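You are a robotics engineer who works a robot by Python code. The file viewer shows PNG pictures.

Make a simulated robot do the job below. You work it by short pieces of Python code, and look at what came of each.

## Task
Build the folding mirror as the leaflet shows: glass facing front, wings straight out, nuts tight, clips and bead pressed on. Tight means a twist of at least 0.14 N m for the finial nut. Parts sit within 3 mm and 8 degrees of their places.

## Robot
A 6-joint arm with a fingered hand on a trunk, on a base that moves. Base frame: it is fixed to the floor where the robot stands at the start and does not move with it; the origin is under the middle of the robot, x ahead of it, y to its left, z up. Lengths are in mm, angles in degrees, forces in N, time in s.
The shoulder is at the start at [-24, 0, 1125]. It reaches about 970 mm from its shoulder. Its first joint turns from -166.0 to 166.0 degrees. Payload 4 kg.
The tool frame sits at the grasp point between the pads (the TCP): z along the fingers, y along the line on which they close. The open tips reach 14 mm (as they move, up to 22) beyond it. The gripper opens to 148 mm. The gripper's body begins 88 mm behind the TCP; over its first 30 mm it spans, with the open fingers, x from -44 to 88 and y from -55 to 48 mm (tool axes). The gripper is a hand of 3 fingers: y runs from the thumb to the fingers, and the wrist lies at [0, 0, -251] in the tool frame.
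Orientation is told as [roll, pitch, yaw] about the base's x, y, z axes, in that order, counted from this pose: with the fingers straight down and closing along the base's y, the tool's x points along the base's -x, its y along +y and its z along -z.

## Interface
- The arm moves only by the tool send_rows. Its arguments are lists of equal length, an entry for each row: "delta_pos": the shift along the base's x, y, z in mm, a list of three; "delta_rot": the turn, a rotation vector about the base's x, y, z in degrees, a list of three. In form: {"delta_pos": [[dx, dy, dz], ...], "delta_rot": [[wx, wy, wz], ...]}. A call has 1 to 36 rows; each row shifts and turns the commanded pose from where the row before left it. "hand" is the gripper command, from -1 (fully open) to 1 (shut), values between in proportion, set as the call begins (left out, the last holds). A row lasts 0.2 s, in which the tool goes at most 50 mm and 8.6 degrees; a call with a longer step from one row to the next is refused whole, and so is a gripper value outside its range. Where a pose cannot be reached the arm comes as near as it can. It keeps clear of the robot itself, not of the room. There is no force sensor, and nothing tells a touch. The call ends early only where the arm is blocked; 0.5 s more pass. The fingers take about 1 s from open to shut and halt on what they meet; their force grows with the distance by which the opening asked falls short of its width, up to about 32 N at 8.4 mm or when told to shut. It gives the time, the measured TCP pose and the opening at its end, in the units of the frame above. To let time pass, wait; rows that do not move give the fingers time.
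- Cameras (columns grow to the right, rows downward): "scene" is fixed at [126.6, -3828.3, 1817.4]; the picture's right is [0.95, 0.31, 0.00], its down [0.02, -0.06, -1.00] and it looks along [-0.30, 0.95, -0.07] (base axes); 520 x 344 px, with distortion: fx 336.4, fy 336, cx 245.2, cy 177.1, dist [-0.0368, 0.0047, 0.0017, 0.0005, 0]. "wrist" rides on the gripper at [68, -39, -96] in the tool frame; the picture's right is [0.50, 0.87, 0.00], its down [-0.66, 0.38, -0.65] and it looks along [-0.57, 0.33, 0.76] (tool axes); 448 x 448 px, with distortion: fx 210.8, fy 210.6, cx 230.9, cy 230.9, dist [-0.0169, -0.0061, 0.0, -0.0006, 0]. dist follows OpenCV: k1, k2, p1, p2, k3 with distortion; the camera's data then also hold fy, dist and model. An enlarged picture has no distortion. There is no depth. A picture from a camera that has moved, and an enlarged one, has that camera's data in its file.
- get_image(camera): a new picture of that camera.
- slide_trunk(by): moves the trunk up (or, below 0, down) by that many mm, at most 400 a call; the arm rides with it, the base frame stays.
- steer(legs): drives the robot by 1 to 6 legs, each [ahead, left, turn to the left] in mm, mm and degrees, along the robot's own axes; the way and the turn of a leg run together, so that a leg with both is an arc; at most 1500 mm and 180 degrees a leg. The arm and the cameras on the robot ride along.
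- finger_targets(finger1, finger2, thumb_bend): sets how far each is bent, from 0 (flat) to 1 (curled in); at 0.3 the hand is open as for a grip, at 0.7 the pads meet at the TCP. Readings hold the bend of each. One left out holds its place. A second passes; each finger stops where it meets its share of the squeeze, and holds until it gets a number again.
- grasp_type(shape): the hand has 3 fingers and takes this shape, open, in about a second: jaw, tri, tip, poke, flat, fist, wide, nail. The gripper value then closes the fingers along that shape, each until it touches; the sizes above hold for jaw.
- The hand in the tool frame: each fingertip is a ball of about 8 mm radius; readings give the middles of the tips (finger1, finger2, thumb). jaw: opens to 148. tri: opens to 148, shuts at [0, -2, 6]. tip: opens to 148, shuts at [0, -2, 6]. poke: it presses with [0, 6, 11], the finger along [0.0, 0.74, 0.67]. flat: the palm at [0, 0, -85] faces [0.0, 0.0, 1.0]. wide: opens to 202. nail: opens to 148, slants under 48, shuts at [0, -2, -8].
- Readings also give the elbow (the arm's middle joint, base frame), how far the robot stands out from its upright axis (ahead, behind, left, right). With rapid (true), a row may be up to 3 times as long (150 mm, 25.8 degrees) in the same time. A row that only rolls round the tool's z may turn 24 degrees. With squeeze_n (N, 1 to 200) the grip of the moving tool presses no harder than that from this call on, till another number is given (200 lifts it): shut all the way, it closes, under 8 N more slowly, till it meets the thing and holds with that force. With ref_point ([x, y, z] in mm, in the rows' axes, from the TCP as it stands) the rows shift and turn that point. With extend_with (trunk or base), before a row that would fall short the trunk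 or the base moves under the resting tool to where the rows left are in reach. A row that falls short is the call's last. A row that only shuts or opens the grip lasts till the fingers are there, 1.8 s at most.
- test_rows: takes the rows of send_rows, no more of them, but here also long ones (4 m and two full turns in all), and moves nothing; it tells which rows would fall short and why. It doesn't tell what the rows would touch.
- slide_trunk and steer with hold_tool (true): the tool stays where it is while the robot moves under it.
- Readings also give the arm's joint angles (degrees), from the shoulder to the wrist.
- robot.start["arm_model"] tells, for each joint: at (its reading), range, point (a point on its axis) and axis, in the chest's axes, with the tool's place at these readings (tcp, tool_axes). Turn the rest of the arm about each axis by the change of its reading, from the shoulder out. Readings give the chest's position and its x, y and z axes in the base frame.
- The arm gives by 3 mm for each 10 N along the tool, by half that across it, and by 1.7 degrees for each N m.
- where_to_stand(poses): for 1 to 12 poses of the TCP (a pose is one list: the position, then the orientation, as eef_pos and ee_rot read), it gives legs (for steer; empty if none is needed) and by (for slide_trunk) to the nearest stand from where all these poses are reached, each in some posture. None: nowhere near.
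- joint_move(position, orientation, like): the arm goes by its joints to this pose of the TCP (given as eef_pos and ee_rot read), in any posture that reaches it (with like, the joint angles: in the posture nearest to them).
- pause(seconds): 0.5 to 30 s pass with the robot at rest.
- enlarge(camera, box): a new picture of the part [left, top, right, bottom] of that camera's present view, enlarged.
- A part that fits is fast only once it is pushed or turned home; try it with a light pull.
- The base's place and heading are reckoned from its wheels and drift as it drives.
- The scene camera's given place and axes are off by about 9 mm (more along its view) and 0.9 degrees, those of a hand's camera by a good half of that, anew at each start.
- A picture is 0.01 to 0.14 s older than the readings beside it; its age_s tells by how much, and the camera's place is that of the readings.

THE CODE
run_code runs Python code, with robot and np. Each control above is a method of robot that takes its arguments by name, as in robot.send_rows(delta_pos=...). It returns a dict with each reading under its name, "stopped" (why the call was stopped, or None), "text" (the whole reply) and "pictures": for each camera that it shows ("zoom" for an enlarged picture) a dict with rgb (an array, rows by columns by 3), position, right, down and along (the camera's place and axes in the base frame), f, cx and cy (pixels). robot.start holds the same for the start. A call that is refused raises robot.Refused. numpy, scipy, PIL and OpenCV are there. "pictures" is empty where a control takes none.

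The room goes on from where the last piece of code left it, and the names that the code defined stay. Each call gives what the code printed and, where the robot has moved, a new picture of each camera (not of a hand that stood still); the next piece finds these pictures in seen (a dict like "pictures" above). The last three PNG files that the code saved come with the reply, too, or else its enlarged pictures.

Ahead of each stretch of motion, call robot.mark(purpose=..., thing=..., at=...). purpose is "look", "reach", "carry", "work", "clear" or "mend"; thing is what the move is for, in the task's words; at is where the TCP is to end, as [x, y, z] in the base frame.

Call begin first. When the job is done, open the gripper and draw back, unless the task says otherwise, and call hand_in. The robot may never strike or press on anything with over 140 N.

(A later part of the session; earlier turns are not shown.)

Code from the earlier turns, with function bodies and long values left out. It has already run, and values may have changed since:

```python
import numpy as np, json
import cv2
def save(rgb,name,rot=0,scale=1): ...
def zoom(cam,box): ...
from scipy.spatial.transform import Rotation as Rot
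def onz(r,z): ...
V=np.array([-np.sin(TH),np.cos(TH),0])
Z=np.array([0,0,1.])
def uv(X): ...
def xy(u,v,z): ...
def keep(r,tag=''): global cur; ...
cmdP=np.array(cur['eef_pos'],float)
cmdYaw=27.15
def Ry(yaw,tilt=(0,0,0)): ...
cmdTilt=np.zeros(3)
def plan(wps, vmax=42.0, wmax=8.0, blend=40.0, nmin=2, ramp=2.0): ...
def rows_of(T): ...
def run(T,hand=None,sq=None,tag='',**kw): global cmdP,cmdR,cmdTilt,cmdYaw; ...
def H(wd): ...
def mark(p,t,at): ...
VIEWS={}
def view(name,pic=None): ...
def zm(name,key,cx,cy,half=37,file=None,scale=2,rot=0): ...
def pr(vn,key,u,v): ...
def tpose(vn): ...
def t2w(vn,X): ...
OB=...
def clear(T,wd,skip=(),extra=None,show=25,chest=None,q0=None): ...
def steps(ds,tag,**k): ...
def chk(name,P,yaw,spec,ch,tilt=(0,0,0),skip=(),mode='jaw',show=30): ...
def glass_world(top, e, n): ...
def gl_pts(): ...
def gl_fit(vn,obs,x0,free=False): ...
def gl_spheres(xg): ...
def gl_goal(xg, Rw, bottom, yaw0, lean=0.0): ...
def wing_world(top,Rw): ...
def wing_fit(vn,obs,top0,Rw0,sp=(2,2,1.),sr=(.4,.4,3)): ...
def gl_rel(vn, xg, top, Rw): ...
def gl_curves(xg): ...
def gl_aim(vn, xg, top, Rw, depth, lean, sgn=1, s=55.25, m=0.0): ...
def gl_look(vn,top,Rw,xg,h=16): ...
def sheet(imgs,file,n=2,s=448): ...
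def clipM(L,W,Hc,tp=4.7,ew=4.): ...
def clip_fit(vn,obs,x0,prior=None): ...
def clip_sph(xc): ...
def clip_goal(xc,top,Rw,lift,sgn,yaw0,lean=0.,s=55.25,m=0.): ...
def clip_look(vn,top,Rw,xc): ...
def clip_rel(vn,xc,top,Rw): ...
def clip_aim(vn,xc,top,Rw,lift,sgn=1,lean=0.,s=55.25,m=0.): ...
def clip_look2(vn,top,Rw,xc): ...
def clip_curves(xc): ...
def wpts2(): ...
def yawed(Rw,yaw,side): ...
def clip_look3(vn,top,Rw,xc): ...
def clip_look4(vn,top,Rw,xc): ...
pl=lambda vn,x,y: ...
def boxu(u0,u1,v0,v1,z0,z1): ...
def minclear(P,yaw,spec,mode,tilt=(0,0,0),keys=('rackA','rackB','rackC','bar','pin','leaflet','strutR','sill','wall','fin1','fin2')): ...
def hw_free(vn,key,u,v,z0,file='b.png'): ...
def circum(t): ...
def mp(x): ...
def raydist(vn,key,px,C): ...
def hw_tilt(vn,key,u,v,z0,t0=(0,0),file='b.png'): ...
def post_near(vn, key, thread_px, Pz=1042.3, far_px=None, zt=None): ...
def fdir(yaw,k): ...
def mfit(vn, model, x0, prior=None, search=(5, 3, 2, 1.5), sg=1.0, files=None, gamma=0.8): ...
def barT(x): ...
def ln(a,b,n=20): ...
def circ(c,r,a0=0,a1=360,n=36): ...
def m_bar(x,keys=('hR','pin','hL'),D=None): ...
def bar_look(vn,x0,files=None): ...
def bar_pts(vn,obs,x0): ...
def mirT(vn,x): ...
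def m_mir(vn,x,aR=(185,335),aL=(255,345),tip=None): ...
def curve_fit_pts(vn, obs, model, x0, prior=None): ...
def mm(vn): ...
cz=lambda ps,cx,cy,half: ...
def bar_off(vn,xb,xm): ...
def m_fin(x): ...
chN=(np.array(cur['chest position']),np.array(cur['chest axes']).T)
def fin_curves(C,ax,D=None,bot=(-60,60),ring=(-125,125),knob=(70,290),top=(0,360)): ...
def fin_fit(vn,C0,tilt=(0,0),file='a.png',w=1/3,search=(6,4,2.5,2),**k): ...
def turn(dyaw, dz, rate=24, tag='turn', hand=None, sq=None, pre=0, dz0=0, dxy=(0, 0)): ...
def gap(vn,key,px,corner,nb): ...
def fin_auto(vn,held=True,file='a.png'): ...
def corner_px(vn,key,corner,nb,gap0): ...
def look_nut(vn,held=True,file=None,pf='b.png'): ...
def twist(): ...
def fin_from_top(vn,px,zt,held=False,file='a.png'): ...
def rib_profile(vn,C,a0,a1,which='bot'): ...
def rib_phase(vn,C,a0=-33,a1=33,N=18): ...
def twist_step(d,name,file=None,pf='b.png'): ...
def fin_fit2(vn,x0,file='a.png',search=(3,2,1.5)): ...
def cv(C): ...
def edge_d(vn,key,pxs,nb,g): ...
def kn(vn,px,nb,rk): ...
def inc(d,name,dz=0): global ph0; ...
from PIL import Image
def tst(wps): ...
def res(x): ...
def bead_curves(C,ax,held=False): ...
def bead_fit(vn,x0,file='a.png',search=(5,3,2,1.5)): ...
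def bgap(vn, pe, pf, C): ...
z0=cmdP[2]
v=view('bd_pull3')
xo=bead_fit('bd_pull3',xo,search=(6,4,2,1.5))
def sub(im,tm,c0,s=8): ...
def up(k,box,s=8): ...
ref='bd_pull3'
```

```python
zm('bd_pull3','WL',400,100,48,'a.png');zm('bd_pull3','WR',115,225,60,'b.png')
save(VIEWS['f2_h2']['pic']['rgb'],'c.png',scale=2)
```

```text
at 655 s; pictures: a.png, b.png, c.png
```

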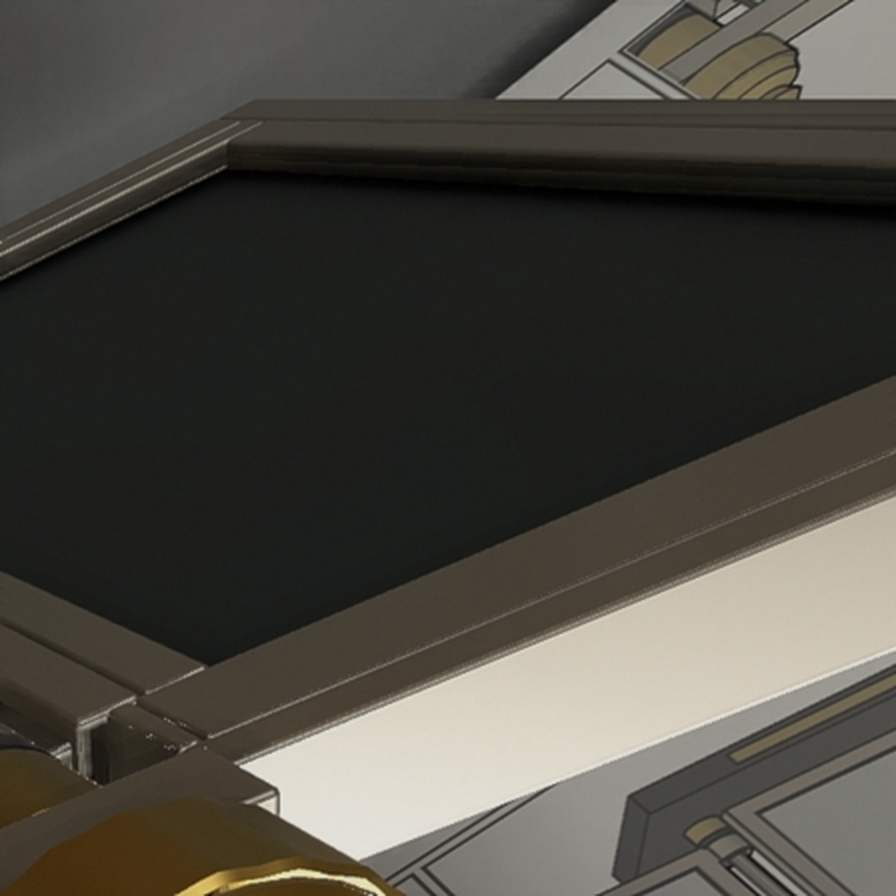

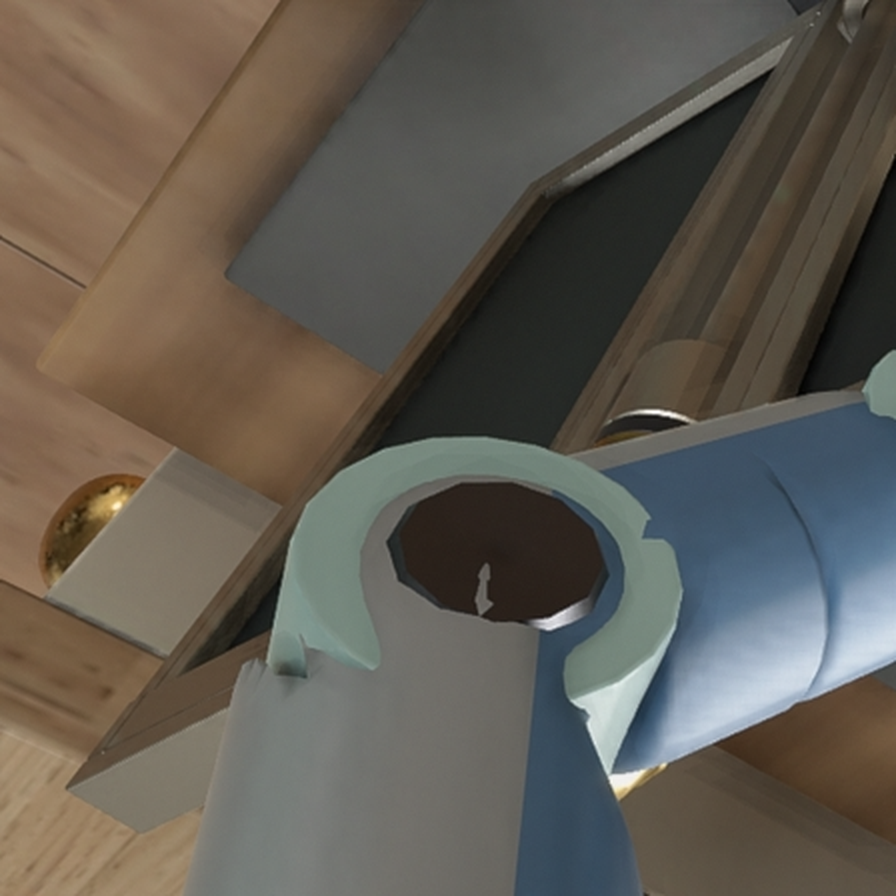

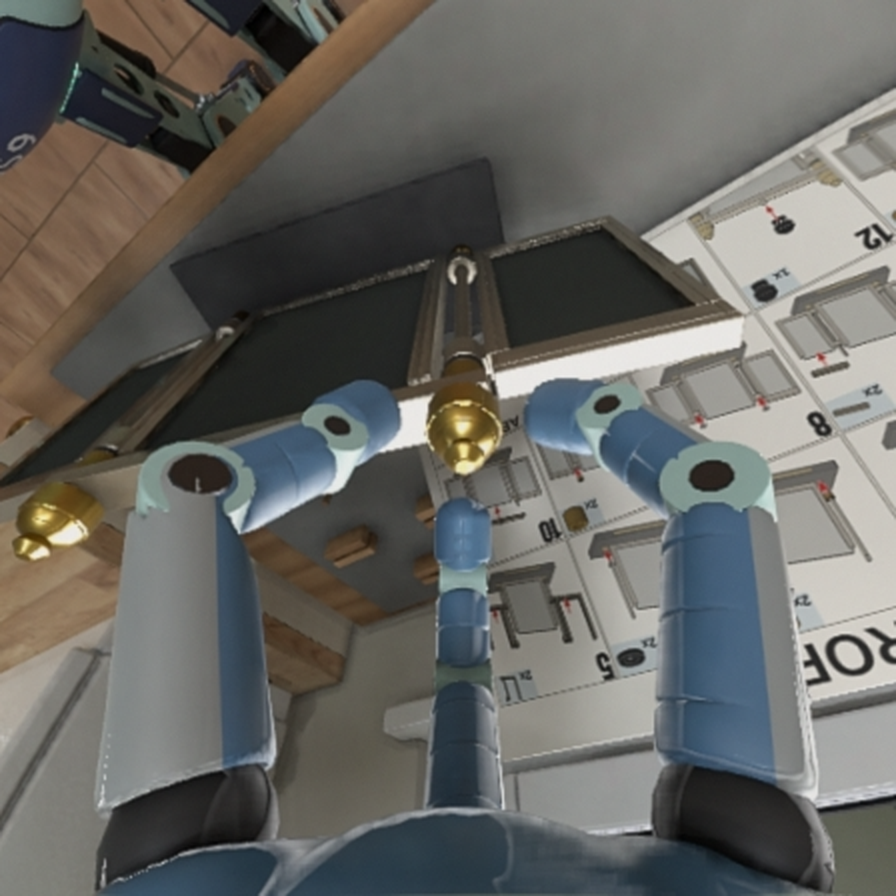

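```python
vn='bd_pull3'
def dirn(vn,key,p,q,z):
    a,b=onz(pr(vn,key,*p),z),onz(pr(vn,key,*q),z);t=b-a;return round(np.degrees(np.arctan2(t[1],t[0]))%180,1),uv(a),uv(b)
print('bar',dirn(vn,'p',(243,577),(885,308),1031.2))
print('L top rear',dirn(vn,'WL',(245,763),(890,497),1021));print('L top front',dirn(vn,'WL',(365,857),(890,655),1021));print('L bottom',dirn(vn,'WL',(2,241),(255,99),852))
print('R bottom',dirn(vn,'WR',(535,183),(823,3),852));print('R top rear',dirn(vn,'WR',(80,797),(228,706),1021),dirn(vn,'WR',(141,832),(203,803),1021))
print('R top end',dirn(vn,'WR',(67,790),(141,832),1021))
```

```text
bar (np.float64(100.5), array([ 626.9, -326. , 1031.2]), array([ 637.79, -289.24, 1031.2 ]))
L top rear (np.float64(99.8), array([ 661.88, -222.03, 1021.  ]), array([ 673.08, -185.77, 1021.  ]))
L top front (np.float64(99.3), array([ 674.68, -217.64, 1021.  ]), array([ 684.4 , -187.15, 1021.  ]))
L bottom (np.float64(102.7), array([ 680.5 , -171.11,  852.  ]), array([ 688.26, -140.61,  852.  ]))
R bottom (np.float64(104.3), array([ 585.78, -499.99,  852.  ]), array([ 603.81, -419.97,  852.  ]))
R top rear (np.float64(107.5), array([ 586.56, -496.53, 1021.  ]), array([ 592.11, -463.44, 1021.  ])) (np.float64(103.5), array([ 595.21, -498.44, 1021.  ]), array([ 598.28, -485.7 , 1021.  ]))
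R top end (np.float64(15.1), array([ 584.81, -496.24, 1021.  ]), array([ 595.21, -498.44, 1021.  ]))
at 655 s; pictures: none, as the robot has not moved
```

```python
d2=lambda a:np.array([np.cos(np.radians(a)),np.sin(np.radians(a)),0])
MT=d2(100.3);MN=d2(10.3)
PIN=xy(638.3,-321.4,0);PRn=PIN-88*MT;PLn=PIN+88*MT;print(uv(PRn),uv(PLn))
aw=104.6
OB['wR']=(PRn-55*d2(aw)+[0,0,936.5],np.array([6.2,45,84.5]),Rot.from_euler('z',aw-90,degrees=True).as_matrix())
OB['fin1']=(PRn+[0,0,1046],np.array([13,13,15.]),np.eye(3));OB['bead']=(PIN+[0,0,1045],np.array([12,12,15.]),np.eye(3))
for k in ('bar','pin'): OB[k]=(np.r_[PIN[:2],OB[k][0][2]],OB[k][1],OB[k][2])
for wd,rr in ((50,32.7),(36,26)):
  for ya in (-5.,-20.):
    C=PRn-82*d2(aw)+d2(aw-90)*(6+8.5+4)   # centre of the pushing tip before contact
    P=C-rr*d2(ya+30)+[0,0,1022]
    print(wd,ya,uv(P));chk('push',P,ya,wd,chN);chk('end',P-11*MN,ya,wd,chN,skip=('wR',))
    T=plan([(cmdP+[0,0,35],-45.),(np.r_[P[:2],1088],ya),(P,ya),(P-11*MN,ya)]);dp,dr=rows_of(T);print(robot.test_rows(delta_pos=dp.tolist(),delta_rot=dr.tolist())['text'].split('\n')[0][:250])
```

```text
[ 613.01 -405.69    0.  ] [ 663.59 -237.11    0.  ]
50 -5.0 [ 580.79 -488.61 1022.  ]
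push       err 0.0 [ 15. -17.   0. 147.   3.  43. -74.] {'wR': (4, 'finger')}
end        err 0.0 [ 15. -19.   0. 149.   3.  43. -74.] {}
would fall short: row 8, 9 (row 8: joint 3 at its end (1 is at the shoulder); short by 6.0 mm and 0.0 degrees; the last pose is in reach with the trunk moved by -50.0 mm; with extend_with the robot looks for a place from which the rows are in reach)
50 -20.0 [ 582.2  -480.19 1022.  ]
push       err 0.0 [ 13. -18.   0. 147.   2.  43. -57.] {'postR': (28, 'finger'), 'bar': (26, 'finger'), 'fin1': (18, 'finger'), 'wR': (4, 'finger')}
end        err 0.0 [ 13. -19.   0. 149.   2.  43. -56.] {'fin1': (26, 'finger')}
would fall short: row 8, 9 (row 8: joint 3 at its end (1 is at the shoulder); short by 8.0 mm and 0.0 degrees; the last pose is in reach with the trunk moved by -50.0 mm; with extend_with the robot looks for a place from which the rows are in reach)
36 -5.0 [ 587.49 -488.84 1022.  ]
push       err 0.0 [ 15. -16.   0. 146.   3.  43. -74.] {'wR': (4, 'finger')}
end        err 0.0 [ 15. -18.   0. 148.   3.  43. -74.] {}
would fall short: row 9 (row 9: joint 3 at its end (1 is at the shoulder); short by 8.0 mm and 0.0 degrees; the last pose is in reach with the trunk moved by -50.0 mm; with extend_with the robot looks for a place from which the rows are in reach)
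36 -20.0 [ 588.61 -482.15 1022.  ]
push       err 0.0 [ 13. -16.   0. 146.   3.  43. -57.] {'postR': (26, 'finger'), 'bar': (26, 'finger'), 'fin1': (14, 'finger'), 'wR': (3, 'finger')}
end        err 0.0 [ 13. -18.   0. 148.   2.  43. -57.] {'fin1': (21, 'finger')}
would fall short: row 9 (row 9: joint 3 at its end (1 is at the shoulder); short by 8.0 mm and 0.0 degrees; the last pose is in reach with the trunk moved by -50.0 mm; with extend_with the robot looks for a place from which the rows are in reach)
at 655 s; pictures: scene, wrist
```

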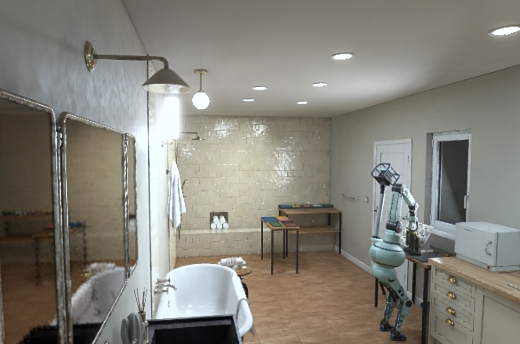

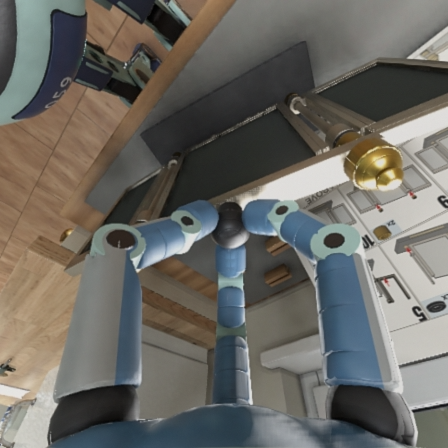

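```python
tl=7*V;ya=-5.;Rw_=Ry(ya,tl);tip=np.array([-24.2,14,6.])
C=PRn-82*d2(aw)+d2(aw-90)*(6+8.5+5)+[0,0,1014.5]
Pp_=C-Rw_@tip+[0,0,2];print(uv(Pp_),uv(Rw_@tip),uv(Rw_[:,2]))
chk('push',Pp_,ya,40,chN,tl);chk('end',Pp_-12*MN,ya,40,chN,tl,skip=('wR',))
p0=cmdP.copy();hv=Pp_+[0,0,26]
wps=[(p0+[0,0,30],-45.,np.zeros(3)),(np.r_[(p0*.55+Pp_*.45)[:2],1092],-28.,tl*.5),(np.r_[Pp_[:2],1090],ya,tl),(hv,ya,tl)]
T=plan(wps,vmax=30,blend=25)
S0=T[0].copy();dn=np.r_[0,0,-1,0,0,0,0]
clear(T,42,chest=chN,q0=cur['joint angles'],show=30)
Tt=np.vstack([T,np.r_[Pp_,ya,tl],np.r_[Pp_-14*MN,ya,tl]]);dp,dr=rows_of(Tt);print(robot.test_rows(delta_pos=dp.tolist(),delta_rot=dr.tolist())['text'].split('\n')[0][:250])
print(np.c_[np.array([uv(t) for t in T[:,:3]]),T[:,3]].round())
```

```text
[ 587.45 -489.01 1025.86] [27.   -0.95 -9.36] [-0.12 -0.   -0.99]
push       err 0.0 [ 13. -12.   0. 142.   0.  50. -70.] {'fin1': (30, 'finger'), 'wR': (5, 'finger')}
end        err 0.0 [ 13. -14.   0. 143.   0.  50. -70.] {}
clearance {'bead': (3.4, 0.0, 'finger'), 'bar': (10.9, 0.0, 'finger'), 'fin1': (16.4, 6.0, 'finger'), 'wR': (17.6, 10.0, 'finger'), 'pin': (17.8, 0.0, 'finger'), 'glass': (20.8, 0.0, 'finger'), 'fin2': (23.4, 0.0, 'finger')} rows 10 | q min [-23. -19.   0. 131.  -4.  50. -71.] max [ 13. -10.   0. 139.   0.  62.   8.]
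every row is in reach
[[ 638. -321. 1056.  -45.]
 [ 638. -321. 1063.  -45.]
 [ 636. -327. 1083.  -44.]
 [ 628. -353. 1088.  -38.]
 [ 620. -381. 1091.  -31.]
 [ 612. -409. 1092.  -25.]
 [ 603. -436. 1091.  -18.]
 [ 595. -463. 1091.  -12.]
 [ 588. -487. 1080.   -6.]
 [ 587. -489. 1059.   -5.]
 [ 587. -489. 1052.   -5.]]
at 655 s; pictures: scene, wrist
```

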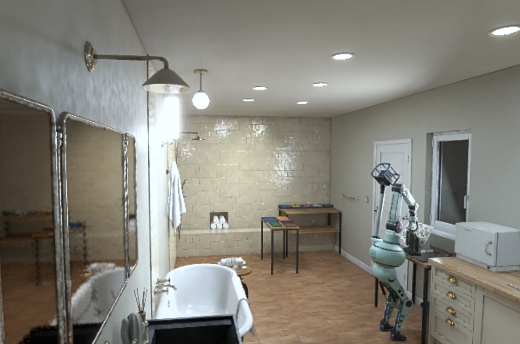

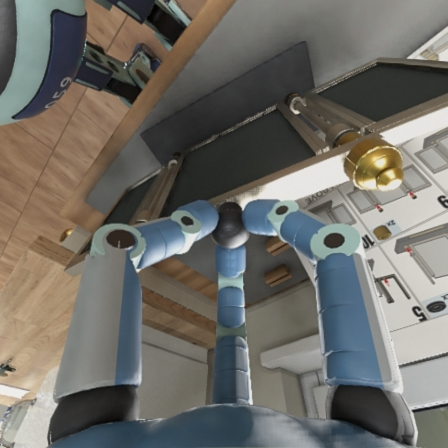

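```python
mark('work','bead',cmdP+[0,0,-5])
r=steps([[0,0,-2.5],[0,0,-5]],'bd_set')
p0=cmdP.copy()
wps=[(p0+[0,0,38],-45.,np.zeros(3)),(np.r_[(p0*.55+Pp_*.45)[:2],1093],-28.,tl*.5),(np.r_[Pp_[:2],1090],ya,tl),(hv,ya,tl)]
T=plan(wps,vmax=28,blend=16);T=np.vstack([T[:1],T[:1]+np.r_[0,0,1,0,0,0,0],T[:1]+np.r_[0,0,2.5,0,0,0,0],T[1:]])
clear(T,42,chest=chN,q0=cur['joint angles'],show=20)
mark('reach','right wing',hv)
r=run(T,hand=H(41),sq=12,tag='wr_hov')
v=view('wr_hov');v['sp']=(1.5,.2);zm('wr_hov','f',250,195,75,'a.png');print(cur['fingertips'])
```

```text
bd_set t 655.5 pos [714.9, 3.5, 1051.3] uv [ 638.57 -321.44 1051.3 ] rot [-0.1, -0.1, -45.2] w 27.6 j [-23.2, -9.0, 0.0, 133.3, -4.1, 48.8, 8.8] stop None
   err(meas-cmd) uv [ 0.4  -0.87  0.5 ] rot [-0.14  0.   -0.2 ] chest [484.2, -243.8, 1129.3]
clearance {'bead': (3.4, 0.0, 'finger'), 'bar': (5.9, 0.0, 'finger'), 'glass': (15.8, 0.0, 'finger'), 'pin': (16.2, 0.0, 'finger'), 'fin1': (17.1, 8.5, 'finger'), 'wR': (17.6, 13.0, 'finger')} rows 13 | q min [-23. -19.   0. 131.  -4.  49. -71.] max [ 13.  -9.   0. 139.   0.  63.   8.]
wr_hov t 659.1 pos [746.1, -169.3, 1049.4] uv [ 587.92 -489.57 1049.4 ] rot [-3.7, 6.0, -5.3] w 41.3 j [13.2, -14.3, 0.0, 139.4, 0.2, 54.5, -70.4] stop None
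   err(meas-cmd) uv [ 0.47 -0.56 -2.46] rot [ 0.03  0.07 -0.11] chest [484.4, -243.6, 1129.2]
[[25.0, 14.4, 6.8], [-25.4, 14.3, 6.3], [-0.2, -27.8, 5.9]]
at 659 s; pictures: scene, wrist, a.png
```

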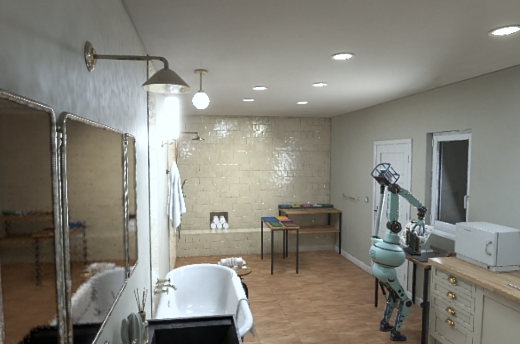

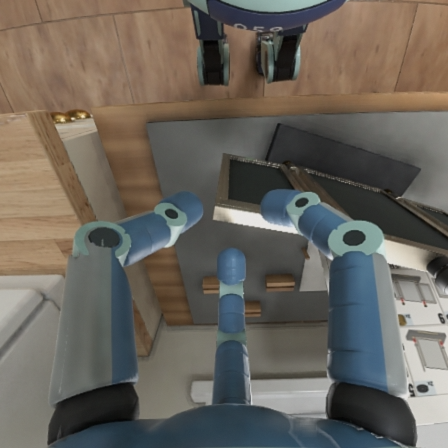

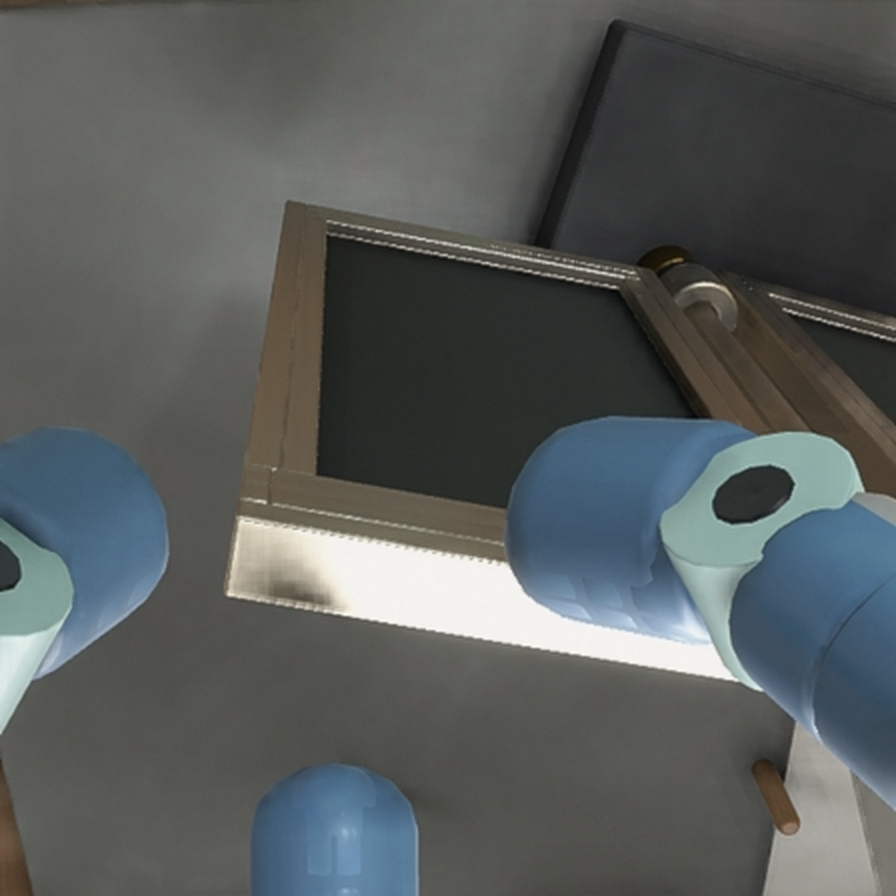

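```python
vn='wr_hov'
print('top front',dirn(vn,'f',(226,596),(735,682),1021));print('top rear',dirn(vn,'f',(236,516),(500,561),1021));print('bottom',dirn(vn,'f',(288,201),(640,266),852));print('base',dirn(vn,'f',(625,21),(890,98),835.5))
zm(vn,'g',345,165,85,'a.png')
A=onz(pr(vn,'f',226,596),1021);B=onz(pr(vn,'f',735,682),1021);A2=onz(pr(vn,'f',236,516),1021)
t=(B-A)/np.linalg.norm(B-A);n=np.cross(t,Z);print('n',uv(n),'thick',(A-A2)@n)
for tp in cur['fingertips']:
    X=t2w(vn,np.array(tp));print('n from front face',round((X-A)@n,1),'t from end',round((X-A)@t,1),'z',round(X[2],1))
print('post',(PRn-A)@t,(PRn-A)@n)
```

```text
top front (np.float64(103.4), array([ 595.1 , -503.69, 1021.  ]), array([ 611.15, -437.09, 1021.  ]))
top rear (np.float64(103.8), array([ 583.86, -501.47, 1021.  ]), array([ 591.48, -469.  , 1021.  ]))
bottom (np.float64(104.5), array([ 586.1 , -500.01,  852.  ]), array([ 604.8 , -415.38,  852.  ]))
base (np.float64(100.6), array([ 553.06, -420.32,  835.5 ]), array([ 572.16, -355.58,  835.5 ]))
n [ 0.97 -0.23 -0.  ] thick 11.441937766034734
n from front face -30.1 t from end 33.1 z 1044.3
n from front face 17.4 t from end 16.9 z 1039.4
n from front face -19.5 t from end -14.9 z 1045.2
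post 99.46916220896892 -5.549602360634399
at 659 s; pictures: a.png
```

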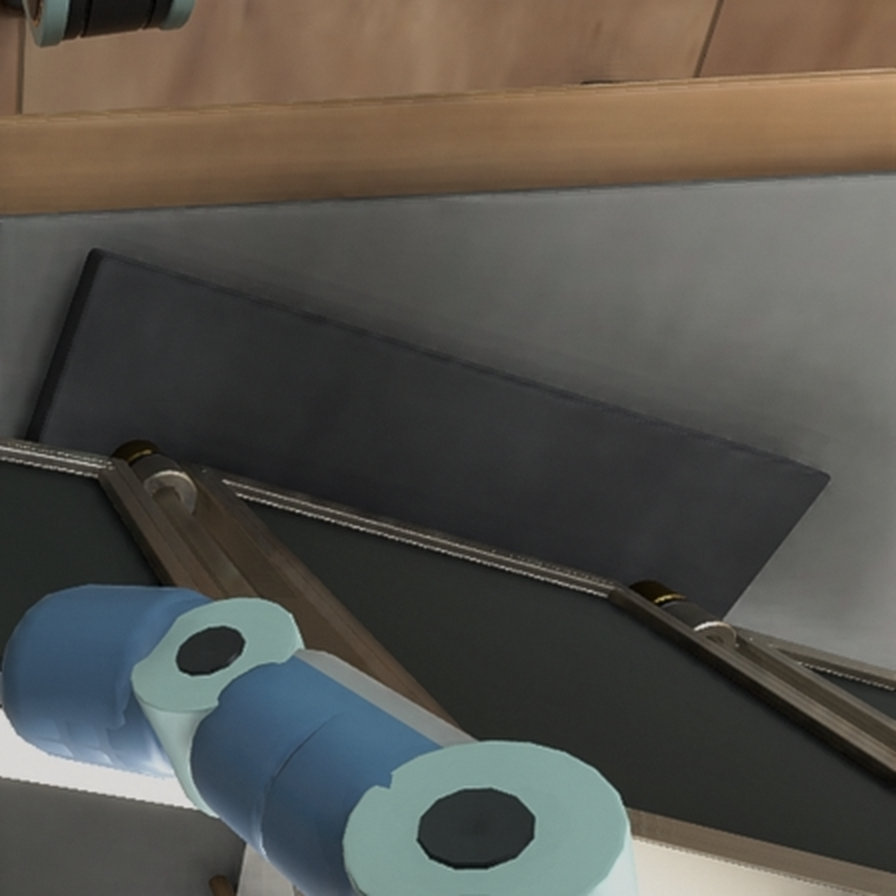

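```python
print('base',dirn(vn,'g',(100,250),(828,475),835.5))
nn=n.copy()
ds=[-1.5*nn+[0,0,-7],-3*nn+[0,0,-16],-4.5*nn+[0,0,-23],-7*nn+[0,0,-24.5],-9*nn+[0,0,-24.5],-10.8*nn+[0,0,-24.5],-12.5*nn+[0,0,-24.5]]
mark('work','right wing',cmdP+ds[-1])
r=steps(ds,'wr_p1')
v=view('wr_p1');v['sp']=(1.5,.2);zm('wr_p1','f',250,195,75,'a.png');zm('wr_p1','g',345,165,85,'b.png');print(cur['fingertips'])
```

```text
base (np.float64(99.7), array([ 553.17, -420.79,  835.5 ]), array([ 624.01, -192.96,  835.5 ]))
wr_p1 t 660.8 pos [731.1, -171.6, 1025.6] uv [ 573.51 -484.81 1025.6 ] rot [-3.7, 5.9, -5.3] w 41.3 j [12.6, -13.7, 0.0, 143.5, 0.2, 49.7, -69.7] stop None
   err(meas-cmd) uv [-1.78  1.27 -1.76] rot [ 0.02 -0.03 -0.11] chest [484.4, -243.6, 1129.2]
[[25.0, 14.4, 6.8], [-25.4, 14.3, 6.3], [-0.2, -27.8, 5.9]]
at 661 s; pictures: scene, wrist, a.png, b.png
```

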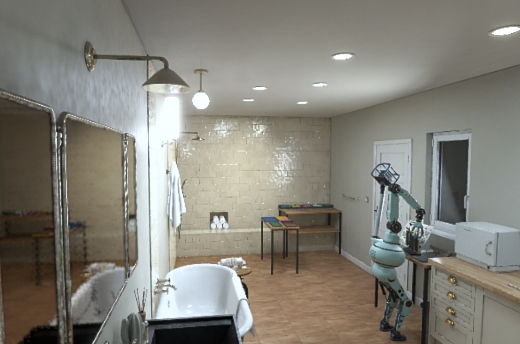

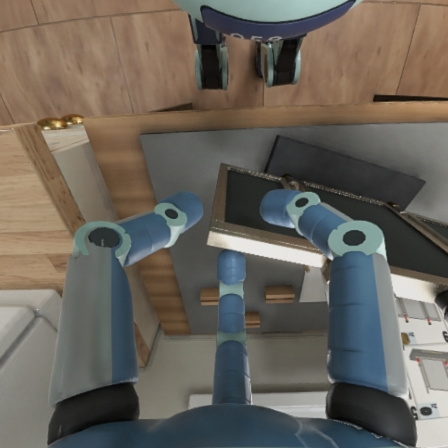

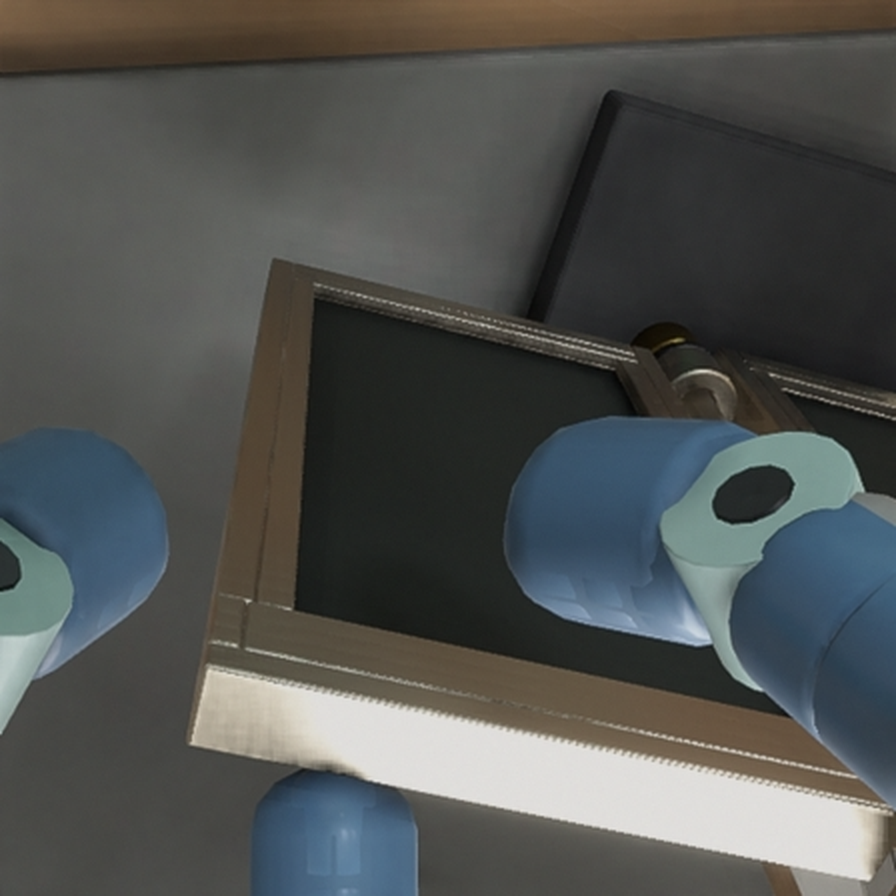

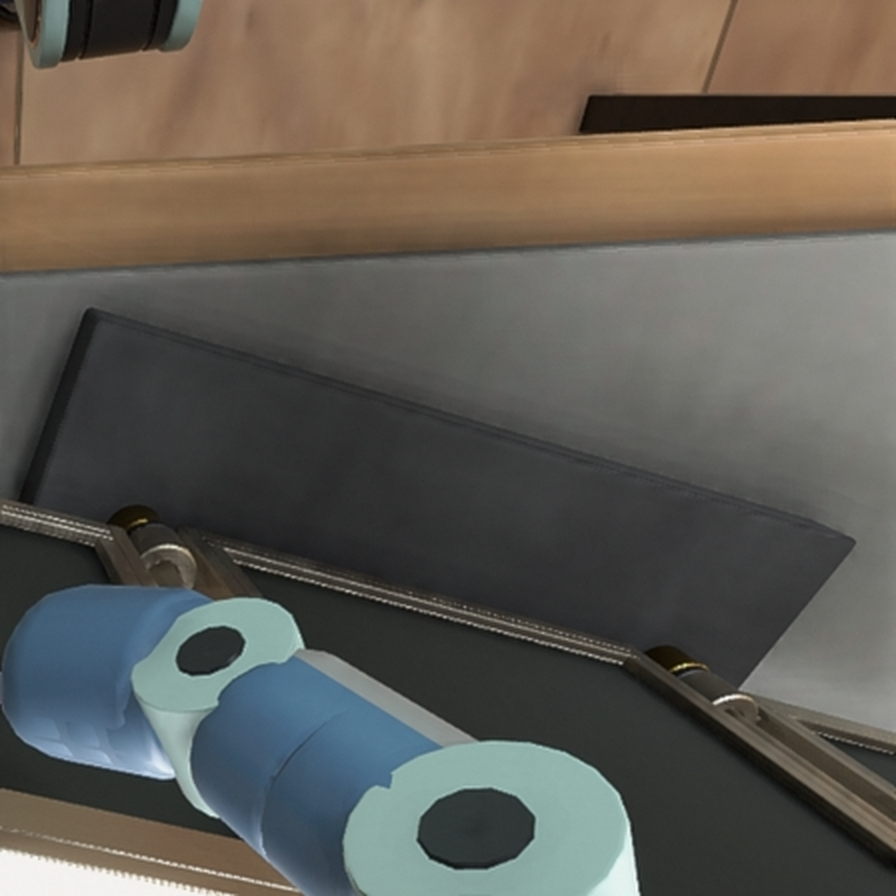

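```python
vn='wr_p1'
print('top front',dirn(vn,'f',(190,744),(868,880),1021));print('top rear',dirn(vn,'f',(205,665),(885,809),1021));print('bottom',dirn(vn,'f',(274,259),(636,347),852));print('base',dirn(vn,'g',(95,309),(853,538),835.5),dirn(vn,'f',(620,92),(890,174),835.5))
print('centre frame bottom',dirn(vn,'g',(225,546),(630,655),845))
```

```text
top front (np.float64(100.3), array([ 588.16, -502.37, 1021.  ]), array([ 612.68, -420.62, 1021.  ]))
top rear (np.float64(100.2), array([ 577.4 , -499.59, 1021.  ]), array([ 601.22, -420.84, 1021.  ]))
bottom (np.float64(101.1), array([ 580.43, -498.85,  852.  ]), array([ 604.12, -415.89,  852.  ]))
base (np.float64(99.6), array([ 551.57, -421.6 ,  835.5 ]), array([ 622.68, -194.43,  835.5 ])) (np.float64(99.5), array([ 551.76, -420.93,  835.5 ]), array([ 571.63, -357.74,  835.5 ]))
centre frame bottom (np.float64(99.8), array([ 613.9 , -381.26,  845.  ]), array([ 653.46, -253.46,  845.  ]))
at 661 s; pictures: none, as the robot has not moved
```

```python
end=xy(590,-500,1165)
p1=cmdP-1.1*nn
T=np.vstack([np.r_[cmdP,cmdYaw,cmdTilt],np.r_[p1,cmdYaw,cmdTilt]])
_c=cmdP.copy();cmdP=p1.copy()
T2=plan([(p1+2*nn+[0,0,40],None),(end,None)],vmax=34,blend=20);cmdP=_c
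dp,dr=rows_of(np.vstack([T,T2[1:]]));rt=robot.test_rows(delta_pos=dp.tolist(),delta_rot=dr.tolist())['text'].split('\n')[0];print(rt)
clear(T2,148,chest=chN,q0=cur['joint angles'],show=60)
if 'every row' in rt:
    mark('work','right wing',p1);r=run(T,tag='wr_p2')
    mark('clear','folding mirror',end);r=run(T2,hand=-1,tag='final')
    v=view('final');v['sp']=(1.5,.2);zm('final','m',315,175,100,'a.png')
```

```text
every row is in reach
clearance {'fin1': (38.7, 0.0, 'finger'), 'wR': (40.6, 0.0, 'finger'), 'bar': (50.7, 0.0, 'finger'), 'postR': (51.2, 0.0, 'finger')} rows 7 | q min [ 13. -23.   0. 125.   0.  50. -74.] max [ 17. -14.   0. 143.   0.  77. -70.]
wr_p2 t 661.2 pos [731.8, -172.8, 1025.1] uv [ 573.59 -486.2  1025.1 ] rot [-3.7, 5.9, -5.3] w 41.3 j [12.6, -13.9, 0.0, 143.7, 0.2, 49.7, -69.8] stop None
   err(meas-cmd) uv [-0.64 -0.37 -2.26] rot [ 0.02 -0.03 -0.11] chest [484.4, -243.6, 1129.2]
final t 662.9 pos [751.3, -178.1, 1162.9] uv [ 588.56 -499.77 1162.9 ] rot [-3.7, 5.9, -5.3] w 147.8 j [16.5, -22.5, 0.0, 125.5, 0.2, 76.5, -73.6] stop None
   err(meas-cmd) uv [-1.44  0.23 -2.1 ] rot [ 0.02 -0.03 -0.11] chest [484.5, -243.5, 1129.2]
at 663 s; pictures: scene, wrist, a.png
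```

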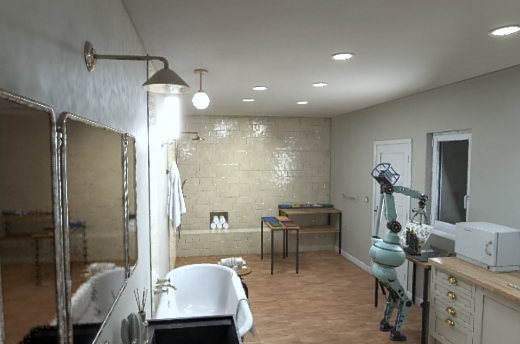

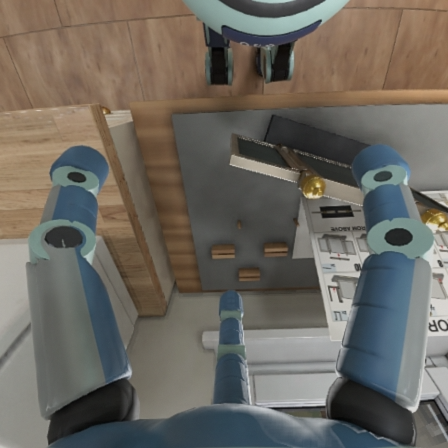

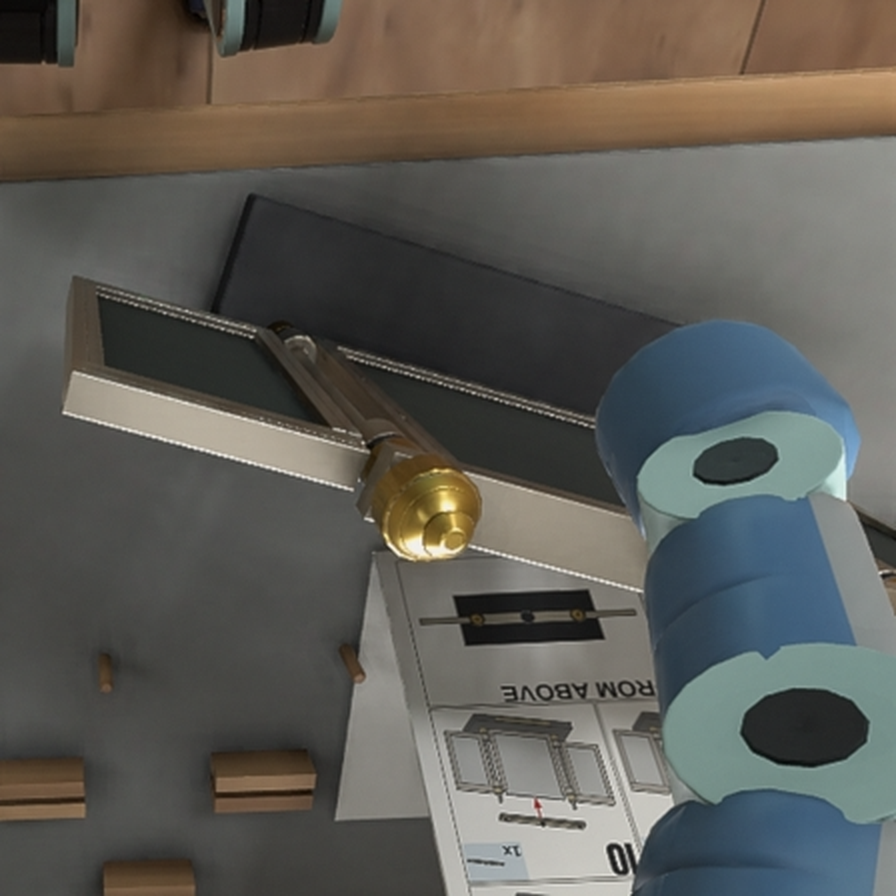

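```python
vn='final'
print('top front',dirn(vn,'m',(63,412),(352,490),1021));print('top rear',dirn(vn,'m',(73,370),(366,451),1021));print('bottom',dirn(vn,'m',(75,276),(262,328),852));print('base',dirn(vn,'m',(255,195),(680,323),835.5));print('bar',dirn(vn,'m',(470,547),(643,590),1030.3))
z=zoom('scene',[395,205,450,260]);save(z['rgb'],'a.png',scale=2)
im=VIEWS['wr_hov']['pic']['rgb'][225:315,358:448];Image.fromarray(im).resize((720,720),Image.BICUBIC).save('b.png')
zm(vn,'e',410,210,37,'c.png')
```

```text
top front (np.float64(99.7), array([ 587.41, -501.92, 1021.  ]), array([ 613.  , -419.97, 1021.  ]))
top rear (np.float64(99.7), array([ 576.42, -498.75, 1021.  ]), array([ 601.72, -417.53, 1021.  ]))
bottom (np.float64(100.4), array([ 578.7 , -497.29,  852.  ]), array([ 602.79, -416.65,  852.  ]))
base (np.float64(100.3), array([ 553.07, -420.42,  835.5 ]), array([ 611.81, -224.93,  835.5 ]))
bar (np.float64(100.5), array([ 627.92, -386.77, 1030.3 ]), array([ 643.85, -332.93, 1030.3 ]))
at 663 s; pictures: a.png, b.png, c.png
```

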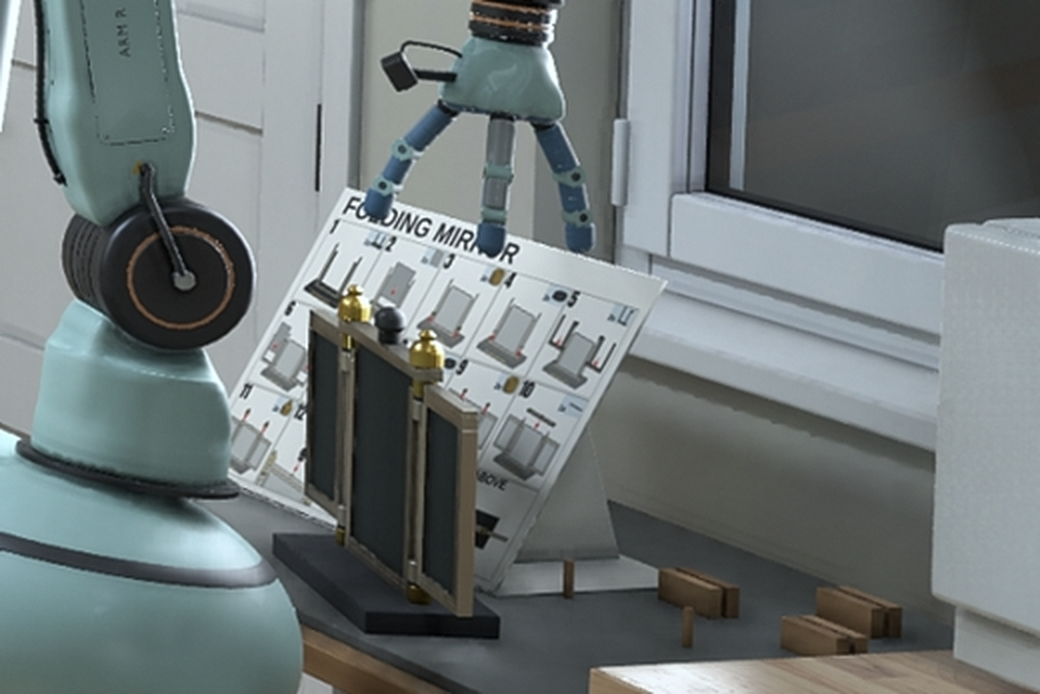

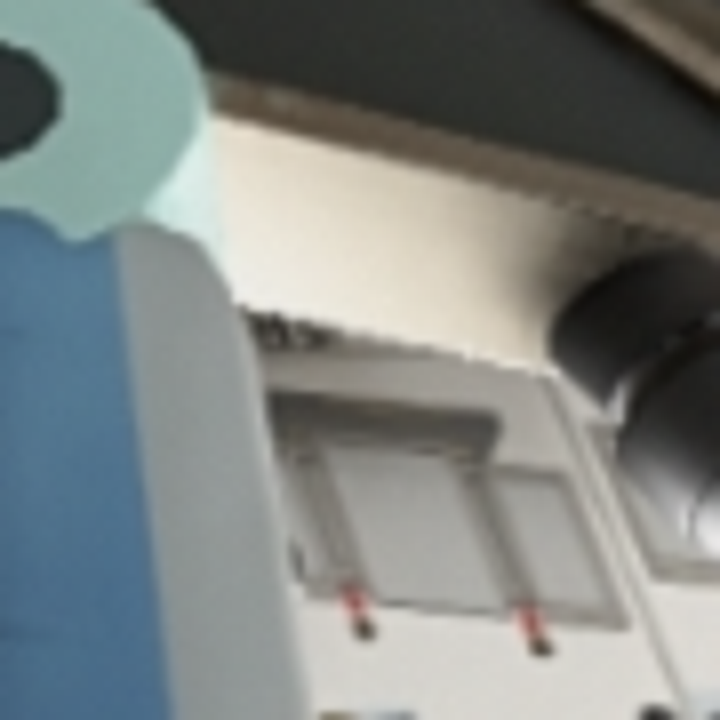

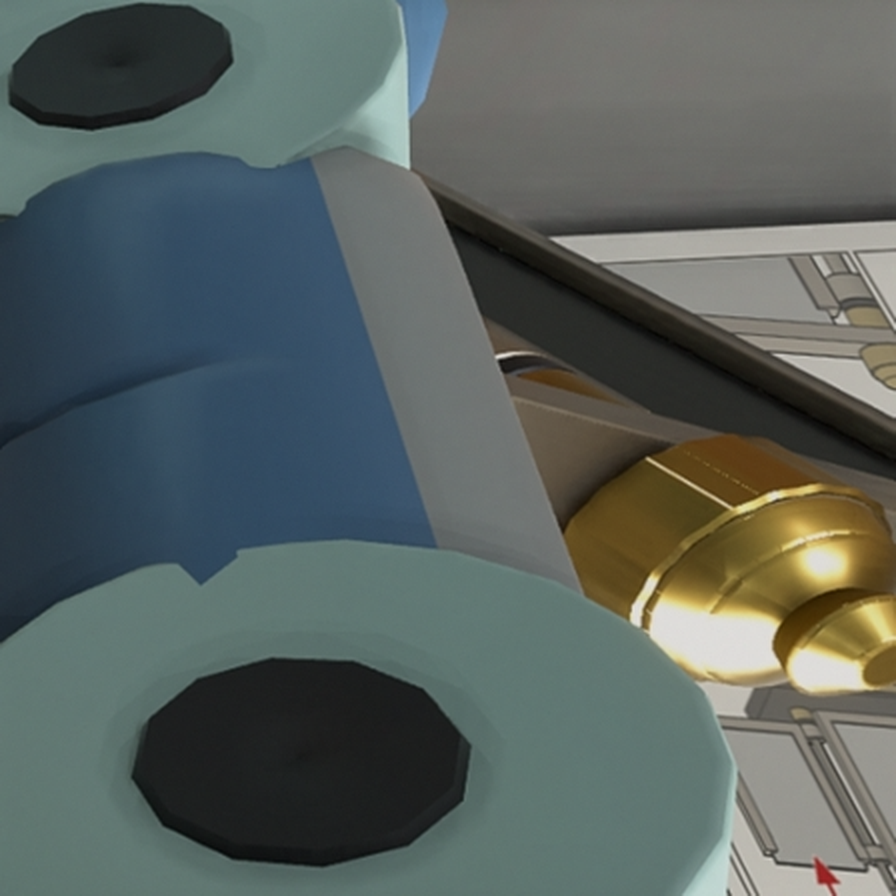

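Request:
hand_in()

```text
Handed in.
```

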